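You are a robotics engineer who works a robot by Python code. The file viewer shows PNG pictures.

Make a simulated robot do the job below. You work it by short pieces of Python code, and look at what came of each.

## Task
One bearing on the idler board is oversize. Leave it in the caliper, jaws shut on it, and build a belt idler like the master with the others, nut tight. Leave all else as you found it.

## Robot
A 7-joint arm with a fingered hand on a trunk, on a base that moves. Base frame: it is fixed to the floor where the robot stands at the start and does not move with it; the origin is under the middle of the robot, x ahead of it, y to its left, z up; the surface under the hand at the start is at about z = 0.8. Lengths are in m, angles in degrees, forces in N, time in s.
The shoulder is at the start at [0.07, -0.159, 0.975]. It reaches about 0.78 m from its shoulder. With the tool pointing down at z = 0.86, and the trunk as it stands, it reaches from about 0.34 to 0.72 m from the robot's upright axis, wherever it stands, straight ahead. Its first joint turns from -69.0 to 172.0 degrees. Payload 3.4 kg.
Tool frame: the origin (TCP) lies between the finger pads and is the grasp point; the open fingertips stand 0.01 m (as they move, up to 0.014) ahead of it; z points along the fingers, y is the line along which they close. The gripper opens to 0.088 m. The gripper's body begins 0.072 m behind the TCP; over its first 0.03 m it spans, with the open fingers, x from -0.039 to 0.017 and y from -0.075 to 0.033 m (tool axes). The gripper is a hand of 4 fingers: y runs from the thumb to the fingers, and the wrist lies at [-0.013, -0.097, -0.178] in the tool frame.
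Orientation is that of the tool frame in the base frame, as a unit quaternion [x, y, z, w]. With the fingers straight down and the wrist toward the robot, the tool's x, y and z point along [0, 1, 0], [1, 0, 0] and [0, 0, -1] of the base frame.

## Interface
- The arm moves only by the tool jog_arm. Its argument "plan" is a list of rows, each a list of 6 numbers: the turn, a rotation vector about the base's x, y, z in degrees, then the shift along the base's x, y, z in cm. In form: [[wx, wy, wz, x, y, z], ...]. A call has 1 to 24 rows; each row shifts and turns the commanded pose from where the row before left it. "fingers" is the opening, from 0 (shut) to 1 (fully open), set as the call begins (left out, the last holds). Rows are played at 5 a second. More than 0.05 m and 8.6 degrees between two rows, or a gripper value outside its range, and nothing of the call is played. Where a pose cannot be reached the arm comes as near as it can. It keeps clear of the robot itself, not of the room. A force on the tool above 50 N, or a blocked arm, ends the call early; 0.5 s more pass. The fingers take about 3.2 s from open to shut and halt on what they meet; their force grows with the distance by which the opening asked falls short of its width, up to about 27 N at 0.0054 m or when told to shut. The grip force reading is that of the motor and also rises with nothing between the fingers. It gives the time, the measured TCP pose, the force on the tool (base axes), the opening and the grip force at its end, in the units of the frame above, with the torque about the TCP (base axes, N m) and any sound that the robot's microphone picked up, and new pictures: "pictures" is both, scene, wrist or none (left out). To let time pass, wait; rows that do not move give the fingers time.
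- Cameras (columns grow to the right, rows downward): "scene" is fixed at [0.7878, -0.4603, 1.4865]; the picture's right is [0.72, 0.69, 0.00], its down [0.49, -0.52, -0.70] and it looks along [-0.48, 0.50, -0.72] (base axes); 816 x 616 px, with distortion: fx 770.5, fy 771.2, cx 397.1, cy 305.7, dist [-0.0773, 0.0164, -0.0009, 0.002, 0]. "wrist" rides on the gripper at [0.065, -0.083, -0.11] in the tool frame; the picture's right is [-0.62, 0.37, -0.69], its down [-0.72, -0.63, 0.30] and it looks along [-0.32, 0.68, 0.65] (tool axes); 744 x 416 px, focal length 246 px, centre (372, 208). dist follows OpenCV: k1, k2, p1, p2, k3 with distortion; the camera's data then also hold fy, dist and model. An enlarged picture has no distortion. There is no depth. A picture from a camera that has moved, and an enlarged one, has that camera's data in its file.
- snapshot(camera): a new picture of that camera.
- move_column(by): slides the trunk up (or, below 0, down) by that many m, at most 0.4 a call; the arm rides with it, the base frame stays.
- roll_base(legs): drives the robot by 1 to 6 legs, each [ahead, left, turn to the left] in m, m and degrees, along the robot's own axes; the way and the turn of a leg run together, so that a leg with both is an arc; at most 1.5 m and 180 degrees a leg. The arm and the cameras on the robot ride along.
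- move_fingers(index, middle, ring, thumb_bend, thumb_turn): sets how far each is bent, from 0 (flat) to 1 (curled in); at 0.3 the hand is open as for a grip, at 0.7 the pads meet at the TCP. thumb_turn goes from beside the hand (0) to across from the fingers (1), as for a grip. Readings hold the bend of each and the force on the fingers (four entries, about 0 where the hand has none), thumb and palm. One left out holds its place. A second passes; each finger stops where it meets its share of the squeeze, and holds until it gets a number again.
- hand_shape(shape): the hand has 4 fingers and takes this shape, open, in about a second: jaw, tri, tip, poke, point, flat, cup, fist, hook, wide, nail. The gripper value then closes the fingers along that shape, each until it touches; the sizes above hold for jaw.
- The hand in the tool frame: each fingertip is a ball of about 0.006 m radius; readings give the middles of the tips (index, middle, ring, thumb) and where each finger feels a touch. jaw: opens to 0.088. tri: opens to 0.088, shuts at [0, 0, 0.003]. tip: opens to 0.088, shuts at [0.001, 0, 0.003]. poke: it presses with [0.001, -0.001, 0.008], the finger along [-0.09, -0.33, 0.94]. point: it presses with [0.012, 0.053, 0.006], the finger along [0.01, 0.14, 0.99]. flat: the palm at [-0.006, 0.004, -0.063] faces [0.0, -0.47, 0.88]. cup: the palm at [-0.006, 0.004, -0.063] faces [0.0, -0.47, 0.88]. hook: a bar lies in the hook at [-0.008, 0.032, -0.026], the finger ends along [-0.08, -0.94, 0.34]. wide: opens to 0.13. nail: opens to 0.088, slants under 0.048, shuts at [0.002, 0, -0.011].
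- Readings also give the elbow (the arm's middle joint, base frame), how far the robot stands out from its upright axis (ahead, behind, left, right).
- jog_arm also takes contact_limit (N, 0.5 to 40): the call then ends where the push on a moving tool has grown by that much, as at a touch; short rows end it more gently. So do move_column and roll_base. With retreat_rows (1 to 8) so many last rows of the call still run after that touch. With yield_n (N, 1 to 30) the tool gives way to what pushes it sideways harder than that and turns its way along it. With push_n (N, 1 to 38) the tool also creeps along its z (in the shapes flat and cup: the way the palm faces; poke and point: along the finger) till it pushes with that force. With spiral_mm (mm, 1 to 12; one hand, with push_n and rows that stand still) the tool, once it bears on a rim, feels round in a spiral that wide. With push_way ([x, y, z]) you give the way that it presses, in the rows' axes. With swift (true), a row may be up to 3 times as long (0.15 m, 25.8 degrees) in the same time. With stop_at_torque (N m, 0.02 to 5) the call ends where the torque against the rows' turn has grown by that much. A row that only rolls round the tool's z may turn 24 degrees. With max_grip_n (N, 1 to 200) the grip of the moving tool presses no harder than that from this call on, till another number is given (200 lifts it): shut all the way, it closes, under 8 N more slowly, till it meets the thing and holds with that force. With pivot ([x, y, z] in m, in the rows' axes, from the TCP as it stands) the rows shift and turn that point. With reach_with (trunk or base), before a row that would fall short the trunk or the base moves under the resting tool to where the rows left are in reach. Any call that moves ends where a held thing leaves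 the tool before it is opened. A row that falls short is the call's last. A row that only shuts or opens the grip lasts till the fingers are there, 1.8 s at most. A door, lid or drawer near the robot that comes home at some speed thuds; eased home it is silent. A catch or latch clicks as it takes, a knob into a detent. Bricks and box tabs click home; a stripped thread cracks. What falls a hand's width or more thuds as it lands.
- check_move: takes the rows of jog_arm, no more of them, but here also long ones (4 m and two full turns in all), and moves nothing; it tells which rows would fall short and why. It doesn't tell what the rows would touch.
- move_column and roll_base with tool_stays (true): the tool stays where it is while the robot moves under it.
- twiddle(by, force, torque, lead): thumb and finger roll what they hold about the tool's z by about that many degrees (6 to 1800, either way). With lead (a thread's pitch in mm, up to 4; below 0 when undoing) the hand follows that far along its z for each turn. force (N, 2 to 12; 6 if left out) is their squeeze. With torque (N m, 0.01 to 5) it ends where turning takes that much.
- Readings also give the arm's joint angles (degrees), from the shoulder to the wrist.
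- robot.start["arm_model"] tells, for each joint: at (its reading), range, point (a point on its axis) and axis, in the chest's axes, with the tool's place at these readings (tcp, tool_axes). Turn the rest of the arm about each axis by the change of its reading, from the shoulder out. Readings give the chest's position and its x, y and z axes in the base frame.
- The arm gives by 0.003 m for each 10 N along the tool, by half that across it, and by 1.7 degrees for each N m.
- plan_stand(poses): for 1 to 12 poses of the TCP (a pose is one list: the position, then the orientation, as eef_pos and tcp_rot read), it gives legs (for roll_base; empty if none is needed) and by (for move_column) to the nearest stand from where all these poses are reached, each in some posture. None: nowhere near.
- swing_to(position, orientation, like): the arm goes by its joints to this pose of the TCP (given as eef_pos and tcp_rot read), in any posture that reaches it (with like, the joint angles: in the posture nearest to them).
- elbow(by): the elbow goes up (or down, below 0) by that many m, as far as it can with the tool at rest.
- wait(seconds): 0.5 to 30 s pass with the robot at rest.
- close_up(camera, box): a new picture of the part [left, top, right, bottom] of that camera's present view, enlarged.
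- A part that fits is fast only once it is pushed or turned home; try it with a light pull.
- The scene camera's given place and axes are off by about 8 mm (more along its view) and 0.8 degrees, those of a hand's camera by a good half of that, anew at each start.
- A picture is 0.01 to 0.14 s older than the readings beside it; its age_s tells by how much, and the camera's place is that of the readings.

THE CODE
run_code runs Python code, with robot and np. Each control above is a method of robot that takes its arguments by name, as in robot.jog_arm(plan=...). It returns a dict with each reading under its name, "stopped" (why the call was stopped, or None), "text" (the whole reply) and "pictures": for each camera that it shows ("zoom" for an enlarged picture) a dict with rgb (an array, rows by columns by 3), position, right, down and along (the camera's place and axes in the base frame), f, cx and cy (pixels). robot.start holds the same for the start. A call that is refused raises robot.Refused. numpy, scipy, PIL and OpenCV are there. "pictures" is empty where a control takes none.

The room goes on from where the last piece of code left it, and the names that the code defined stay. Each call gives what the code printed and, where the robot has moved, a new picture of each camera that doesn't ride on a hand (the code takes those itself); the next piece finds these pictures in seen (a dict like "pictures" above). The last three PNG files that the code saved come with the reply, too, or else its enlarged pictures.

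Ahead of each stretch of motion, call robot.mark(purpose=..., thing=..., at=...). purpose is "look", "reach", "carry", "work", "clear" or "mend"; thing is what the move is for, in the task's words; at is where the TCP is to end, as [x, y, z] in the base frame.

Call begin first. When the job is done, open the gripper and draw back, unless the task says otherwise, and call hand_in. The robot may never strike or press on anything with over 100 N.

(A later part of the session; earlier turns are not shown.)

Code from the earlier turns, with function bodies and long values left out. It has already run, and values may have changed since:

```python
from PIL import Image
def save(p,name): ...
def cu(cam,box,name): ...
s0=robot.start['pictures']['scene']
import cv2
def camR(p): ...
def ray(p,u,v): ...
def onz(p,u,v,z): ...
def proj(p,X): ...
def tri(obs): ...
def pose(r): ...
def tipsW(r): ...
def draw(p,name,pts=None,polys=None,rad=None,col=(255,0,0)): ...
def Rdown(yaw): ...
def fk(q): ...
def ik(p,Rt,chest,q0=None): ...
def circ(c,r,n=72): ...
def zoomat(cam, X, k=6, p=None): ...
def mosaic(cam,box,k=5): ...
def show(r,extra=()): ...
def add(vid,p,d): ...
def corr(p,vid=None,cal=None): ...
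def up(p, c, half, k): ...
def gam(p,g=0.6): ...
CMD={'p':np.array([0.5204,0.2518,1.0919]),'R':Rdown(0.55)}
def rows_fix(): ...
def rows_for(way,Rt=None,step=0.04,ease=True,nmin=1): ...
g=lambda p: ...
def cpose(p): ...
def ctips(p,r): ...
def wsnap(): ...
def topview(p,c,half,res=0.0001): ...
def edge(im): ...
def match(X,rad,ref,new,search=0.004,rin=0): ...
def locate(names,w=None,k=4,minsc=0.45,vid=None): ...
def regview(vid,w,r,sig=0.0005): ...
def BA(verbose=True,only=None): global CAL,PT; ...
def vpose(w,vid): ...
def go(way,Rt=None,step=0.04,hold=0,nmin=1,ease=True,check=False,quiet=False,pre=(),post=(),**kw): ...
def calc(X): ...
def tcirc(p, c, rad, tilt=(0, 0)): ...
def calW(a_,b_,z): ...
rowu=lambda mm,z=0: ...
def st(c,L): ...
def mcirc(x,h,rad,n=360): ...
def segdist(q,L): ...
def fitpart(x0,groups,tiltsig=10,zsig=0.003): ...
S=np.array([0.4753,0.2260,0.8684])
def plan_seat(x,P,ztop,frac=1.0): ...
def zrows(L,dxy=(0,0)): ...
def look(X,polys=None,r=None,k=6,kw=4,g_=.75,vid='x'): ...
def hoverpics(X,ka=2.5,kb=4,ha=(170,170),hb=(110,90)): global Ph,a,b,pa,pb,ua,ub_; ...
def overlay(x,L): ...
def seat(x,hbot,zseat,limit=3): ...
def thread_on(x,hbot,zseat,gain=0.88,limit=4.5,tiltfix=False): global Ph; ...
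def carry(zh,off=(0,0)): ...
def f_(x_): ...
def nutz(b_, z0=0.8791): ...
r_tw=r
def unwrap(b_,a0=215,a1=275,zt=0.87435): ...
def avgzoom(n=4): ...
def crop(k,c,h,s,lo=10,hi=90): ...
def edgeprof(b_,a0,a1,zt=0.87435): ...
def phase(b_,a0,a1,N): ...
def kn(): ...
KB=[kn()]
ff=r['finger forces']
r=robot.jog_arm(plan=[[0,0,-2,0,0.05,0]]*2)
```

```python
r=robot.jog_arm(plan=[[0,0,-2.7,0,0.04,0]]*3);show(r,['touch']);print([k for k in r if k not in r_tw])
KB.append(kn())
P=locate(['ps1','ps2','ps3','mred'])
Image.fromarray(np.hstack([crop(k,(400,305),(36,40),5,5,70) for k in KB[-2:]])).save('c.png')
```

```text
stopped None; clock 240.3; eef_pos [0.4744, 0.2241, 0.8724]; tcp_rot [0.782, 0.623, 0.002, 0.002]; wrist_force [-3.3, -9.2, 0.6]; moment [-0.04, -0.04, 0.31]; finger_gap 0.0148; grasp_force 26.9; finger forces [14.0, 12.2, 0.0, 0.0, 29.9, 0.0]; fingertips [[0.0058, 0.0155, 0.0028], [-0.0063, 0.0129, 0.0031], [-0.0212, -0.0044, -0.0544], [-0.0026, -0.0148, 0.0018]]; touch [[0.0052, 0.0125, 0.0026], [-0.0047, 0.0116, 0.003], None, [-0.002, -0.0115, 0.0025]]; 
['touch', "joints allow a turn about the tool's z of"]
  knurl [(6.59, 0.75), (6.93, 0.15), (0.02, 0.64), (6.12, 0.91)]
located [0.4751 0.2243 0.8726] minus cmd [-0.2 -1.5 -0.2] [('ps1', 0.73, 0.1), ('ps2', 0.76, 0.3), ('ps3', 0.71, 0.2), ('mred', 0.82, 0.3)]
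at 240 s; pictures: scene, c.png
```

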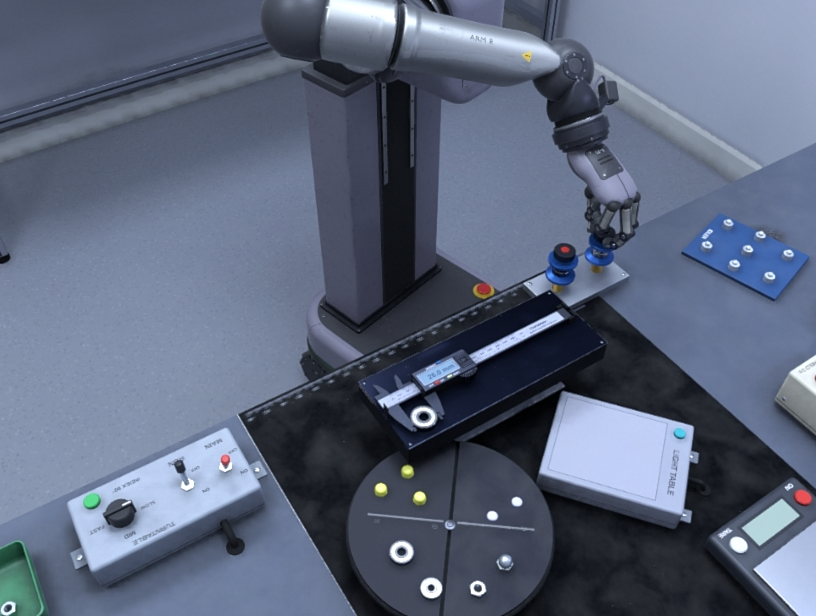

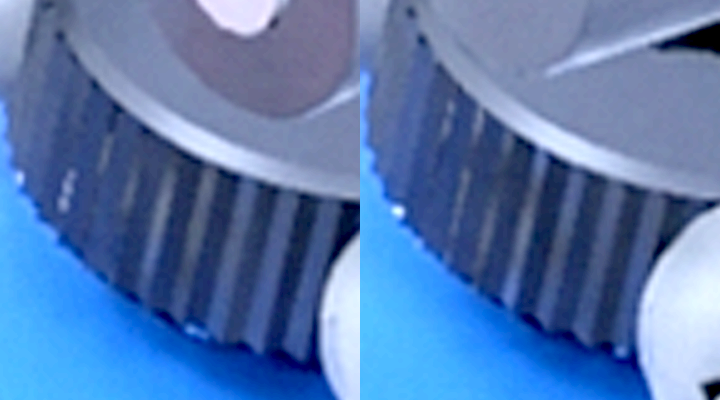

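```python
r=robot.jog_arm(plan=[[0,0,-2.5,0,0,0]]*3);show(r,['touch']);print([k for k in r if k not in r_tw])
KB.append(kn())
P=locate(['ps1','ps2','ps3','mred'])
Image.fromarray(np.hstack([crop(k,(400,305),(36,40),5,5,70) for k in KB[-2:]])).save('c.png')
```

```text
stopped None; clock 241.3; eef_pos [0.4746, 0.2245, 0.8726]; tcp_rot [0.818, 0.575, 0.002, 0.003]; wrist_force [-2.7, -9.0, 0.3]; moment [-0.01, -0.07, 0.39]; finger_gap 0.0149; grasp_force 27.2; finger forces [15.6, 12.9, 0.0, 0.1, 30.6, 0.0]; fingertips [[0.0058, 0.0155, 0.0028], [-0.0067, 0.0141, 0.0025], [-0.0212, -0.0044, -0.0544], [-0.0043, -0.0145, 0.002]]; touch [[0.0052, 0.0116, 0.0032], [-0.0051, 0.0117, 0.0028], None, [-0.0019, -0.0113, 0.0024]]; 
['touch', "joints allow a turn about the tool's z of"]
  knurl [(3.01, 0.44), (2.49, 0.35), (4.2, 0.89), (5.6, 1.89)]
skip mred 0.18
located [0.4749 0.2249 0.8728] minus cmd [-0.4 -0.9  0. ] [('ps1', 0.63, 0.1), ('ps2', 0.68, 0.4), ('ps3', 0.7, 0.4)]
at 241 s; pictures: scene, c.png
```

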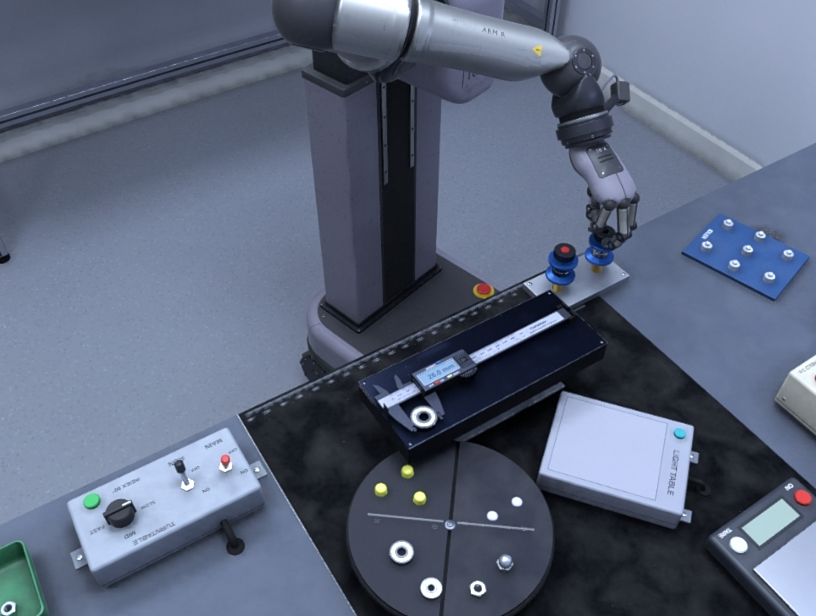

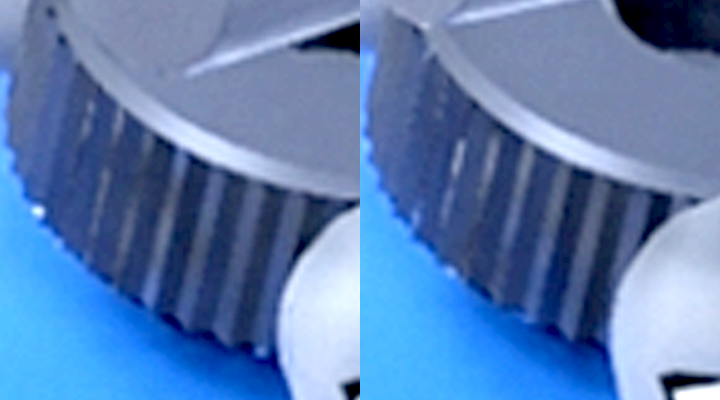

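```python
end=[0.52,0.25,1.02]
robot.mark(purpose='clear',thing='nut',at=end)
r=robot.jog_arm(plan=[[0]*6],fingers=0.40);show(r)
assert max(r['finger forces'])<0.8 and r['finger_gap']>0.03
CMD['p']=np.array(r['eef_pos']);CMD['R']=pose(r)[1];p=CMD['p']
r=go([[p[0],p[1],0.93],end],Rdown(-10),fingers=1.0,pre=[[0,0,0,0,0,1.0]])
k=avgzoom();print(nutz(k),phase(k,222,250,48))
zz=zoomat('scene',[0.467,0.195,0.848],6);draw(corr(gam(zz,.7)),'a.png',None,[circ([c[0],c[1],0.87355],.013) for c in (S,PT['mred'])])
save(gam(zoomat('scene',calW(10,45,0.885),5),.75),'b.png')
sN=robot.snapshot(camera='scene')['pictures']['scene']
d=np.abs(cv2.GaussianBlur(np.asarray(sN['rgb']).astype(np.float32),(0,0),1)-cv2.GaussianBlur(np.asarray(s0['rgb']).astype(np.float32),(0,0),1))
Image.fromarray(np.clip(d*3,0,255).astype(np.uint8)).save('c.png')
```

```text
stopped None; clock 243.4; eef_pos [0.4749, 0.2244, 0.8726]; tcp_rot [0.816, 0.578, 0.002, 0.003]; wrist_force [-0.1, 0.3, 0.1]; moment [0.05, -0.05, 0.01]; finger_gap 0.0363; grasp_force 0.0; finger forces [0.0, 0.1, 0.0, 0.0, 0.0, 0.1]; fingertips [[0.0079, 0.0229, 0.0025], [-0.007, 0.0237, 0.0032], [-0.0203, -0.0062, -0.0477], [-0.0013, -0.0253, 0.0011]]; 
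stopped None; clock 245.3; eef_pos [0.5207, 0.2548, 1.0201]; tcp_rot [0.774, 0.634, -0.001, -0.003]; wrist_force [0.0, 0.3, 0.3]; moment [0.0, -0.03, -0.02]; finger_gap 0.0834; grasp_force 0.0; finger forces [0.0, 0.0, 0.0, 0.0, 0.0, 0.0]; fingertips [[0.0078, 0.0487, 0.002], [-0.0068, 0.0503, 0.003], [-0.0206, -0.0051, -0.0471], [0.0002, -0.0499, 0.0019]]; touch None; mean force None; 
  read-cmd mm [0.7 4.8 0.1] deg [ 0.19  0.31 -1.36]
(np.float64(0.8743999999999997), np.float64(0.9698107510657676)) (3.5, 0.94)
at 245 s; pictures: scene, a.png, b.png, c.png
```

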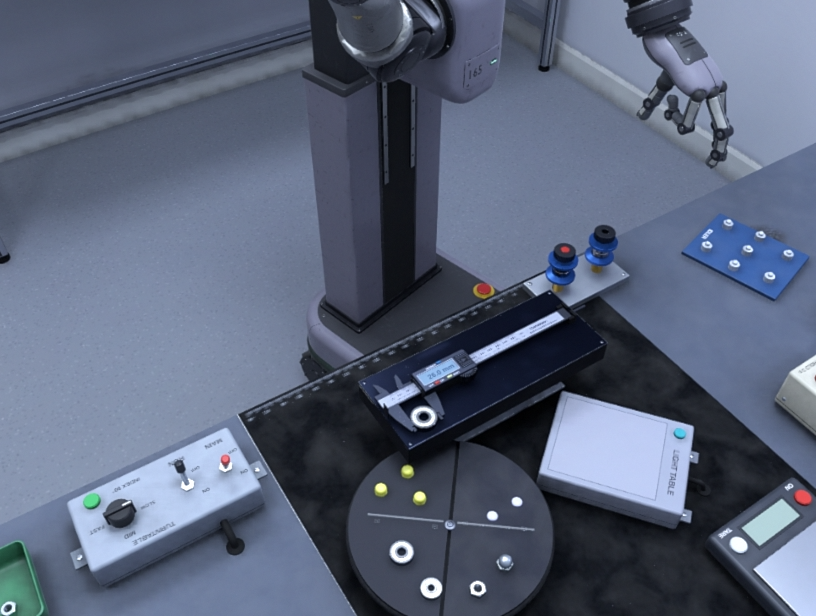

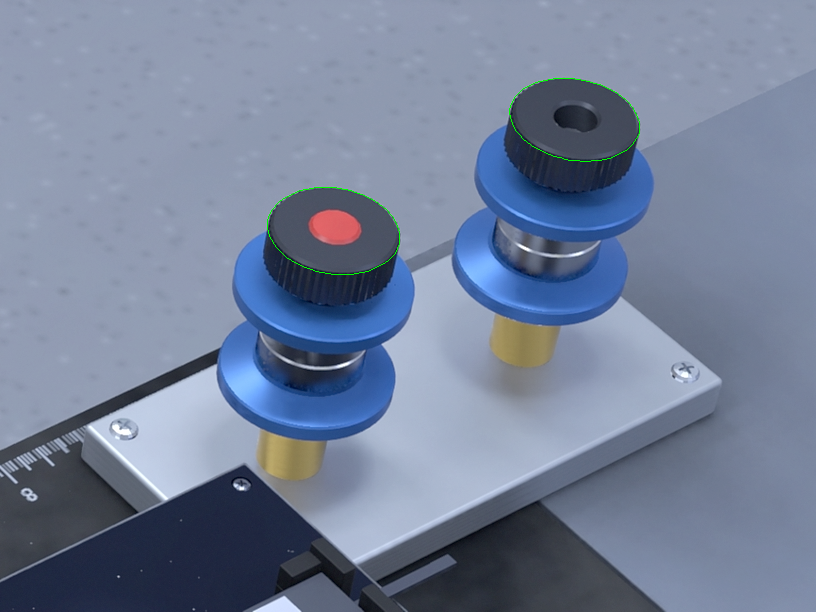

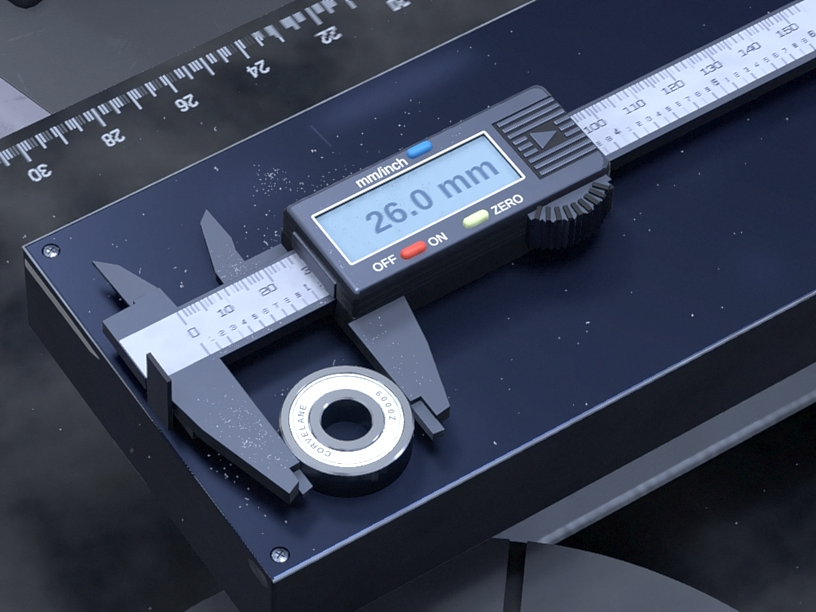

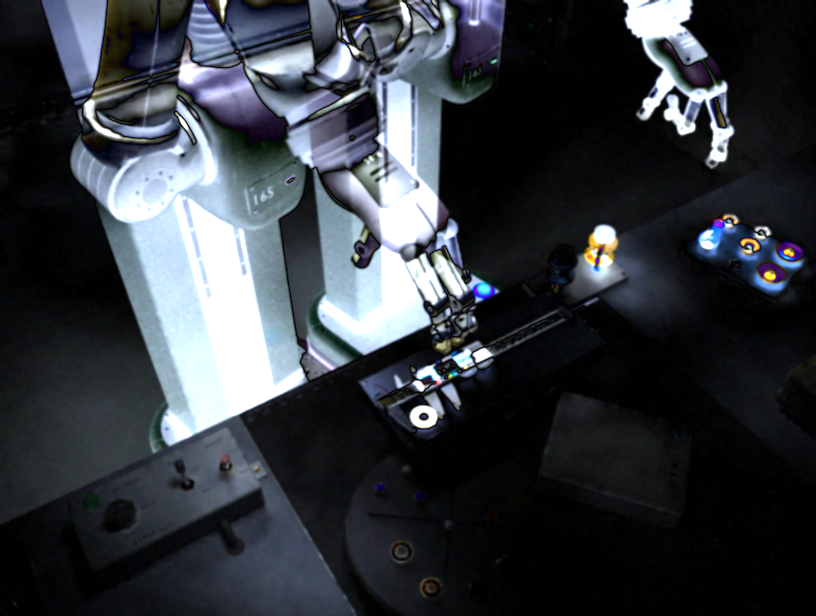

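Request:
hand_in()

```text
Handed in.
```

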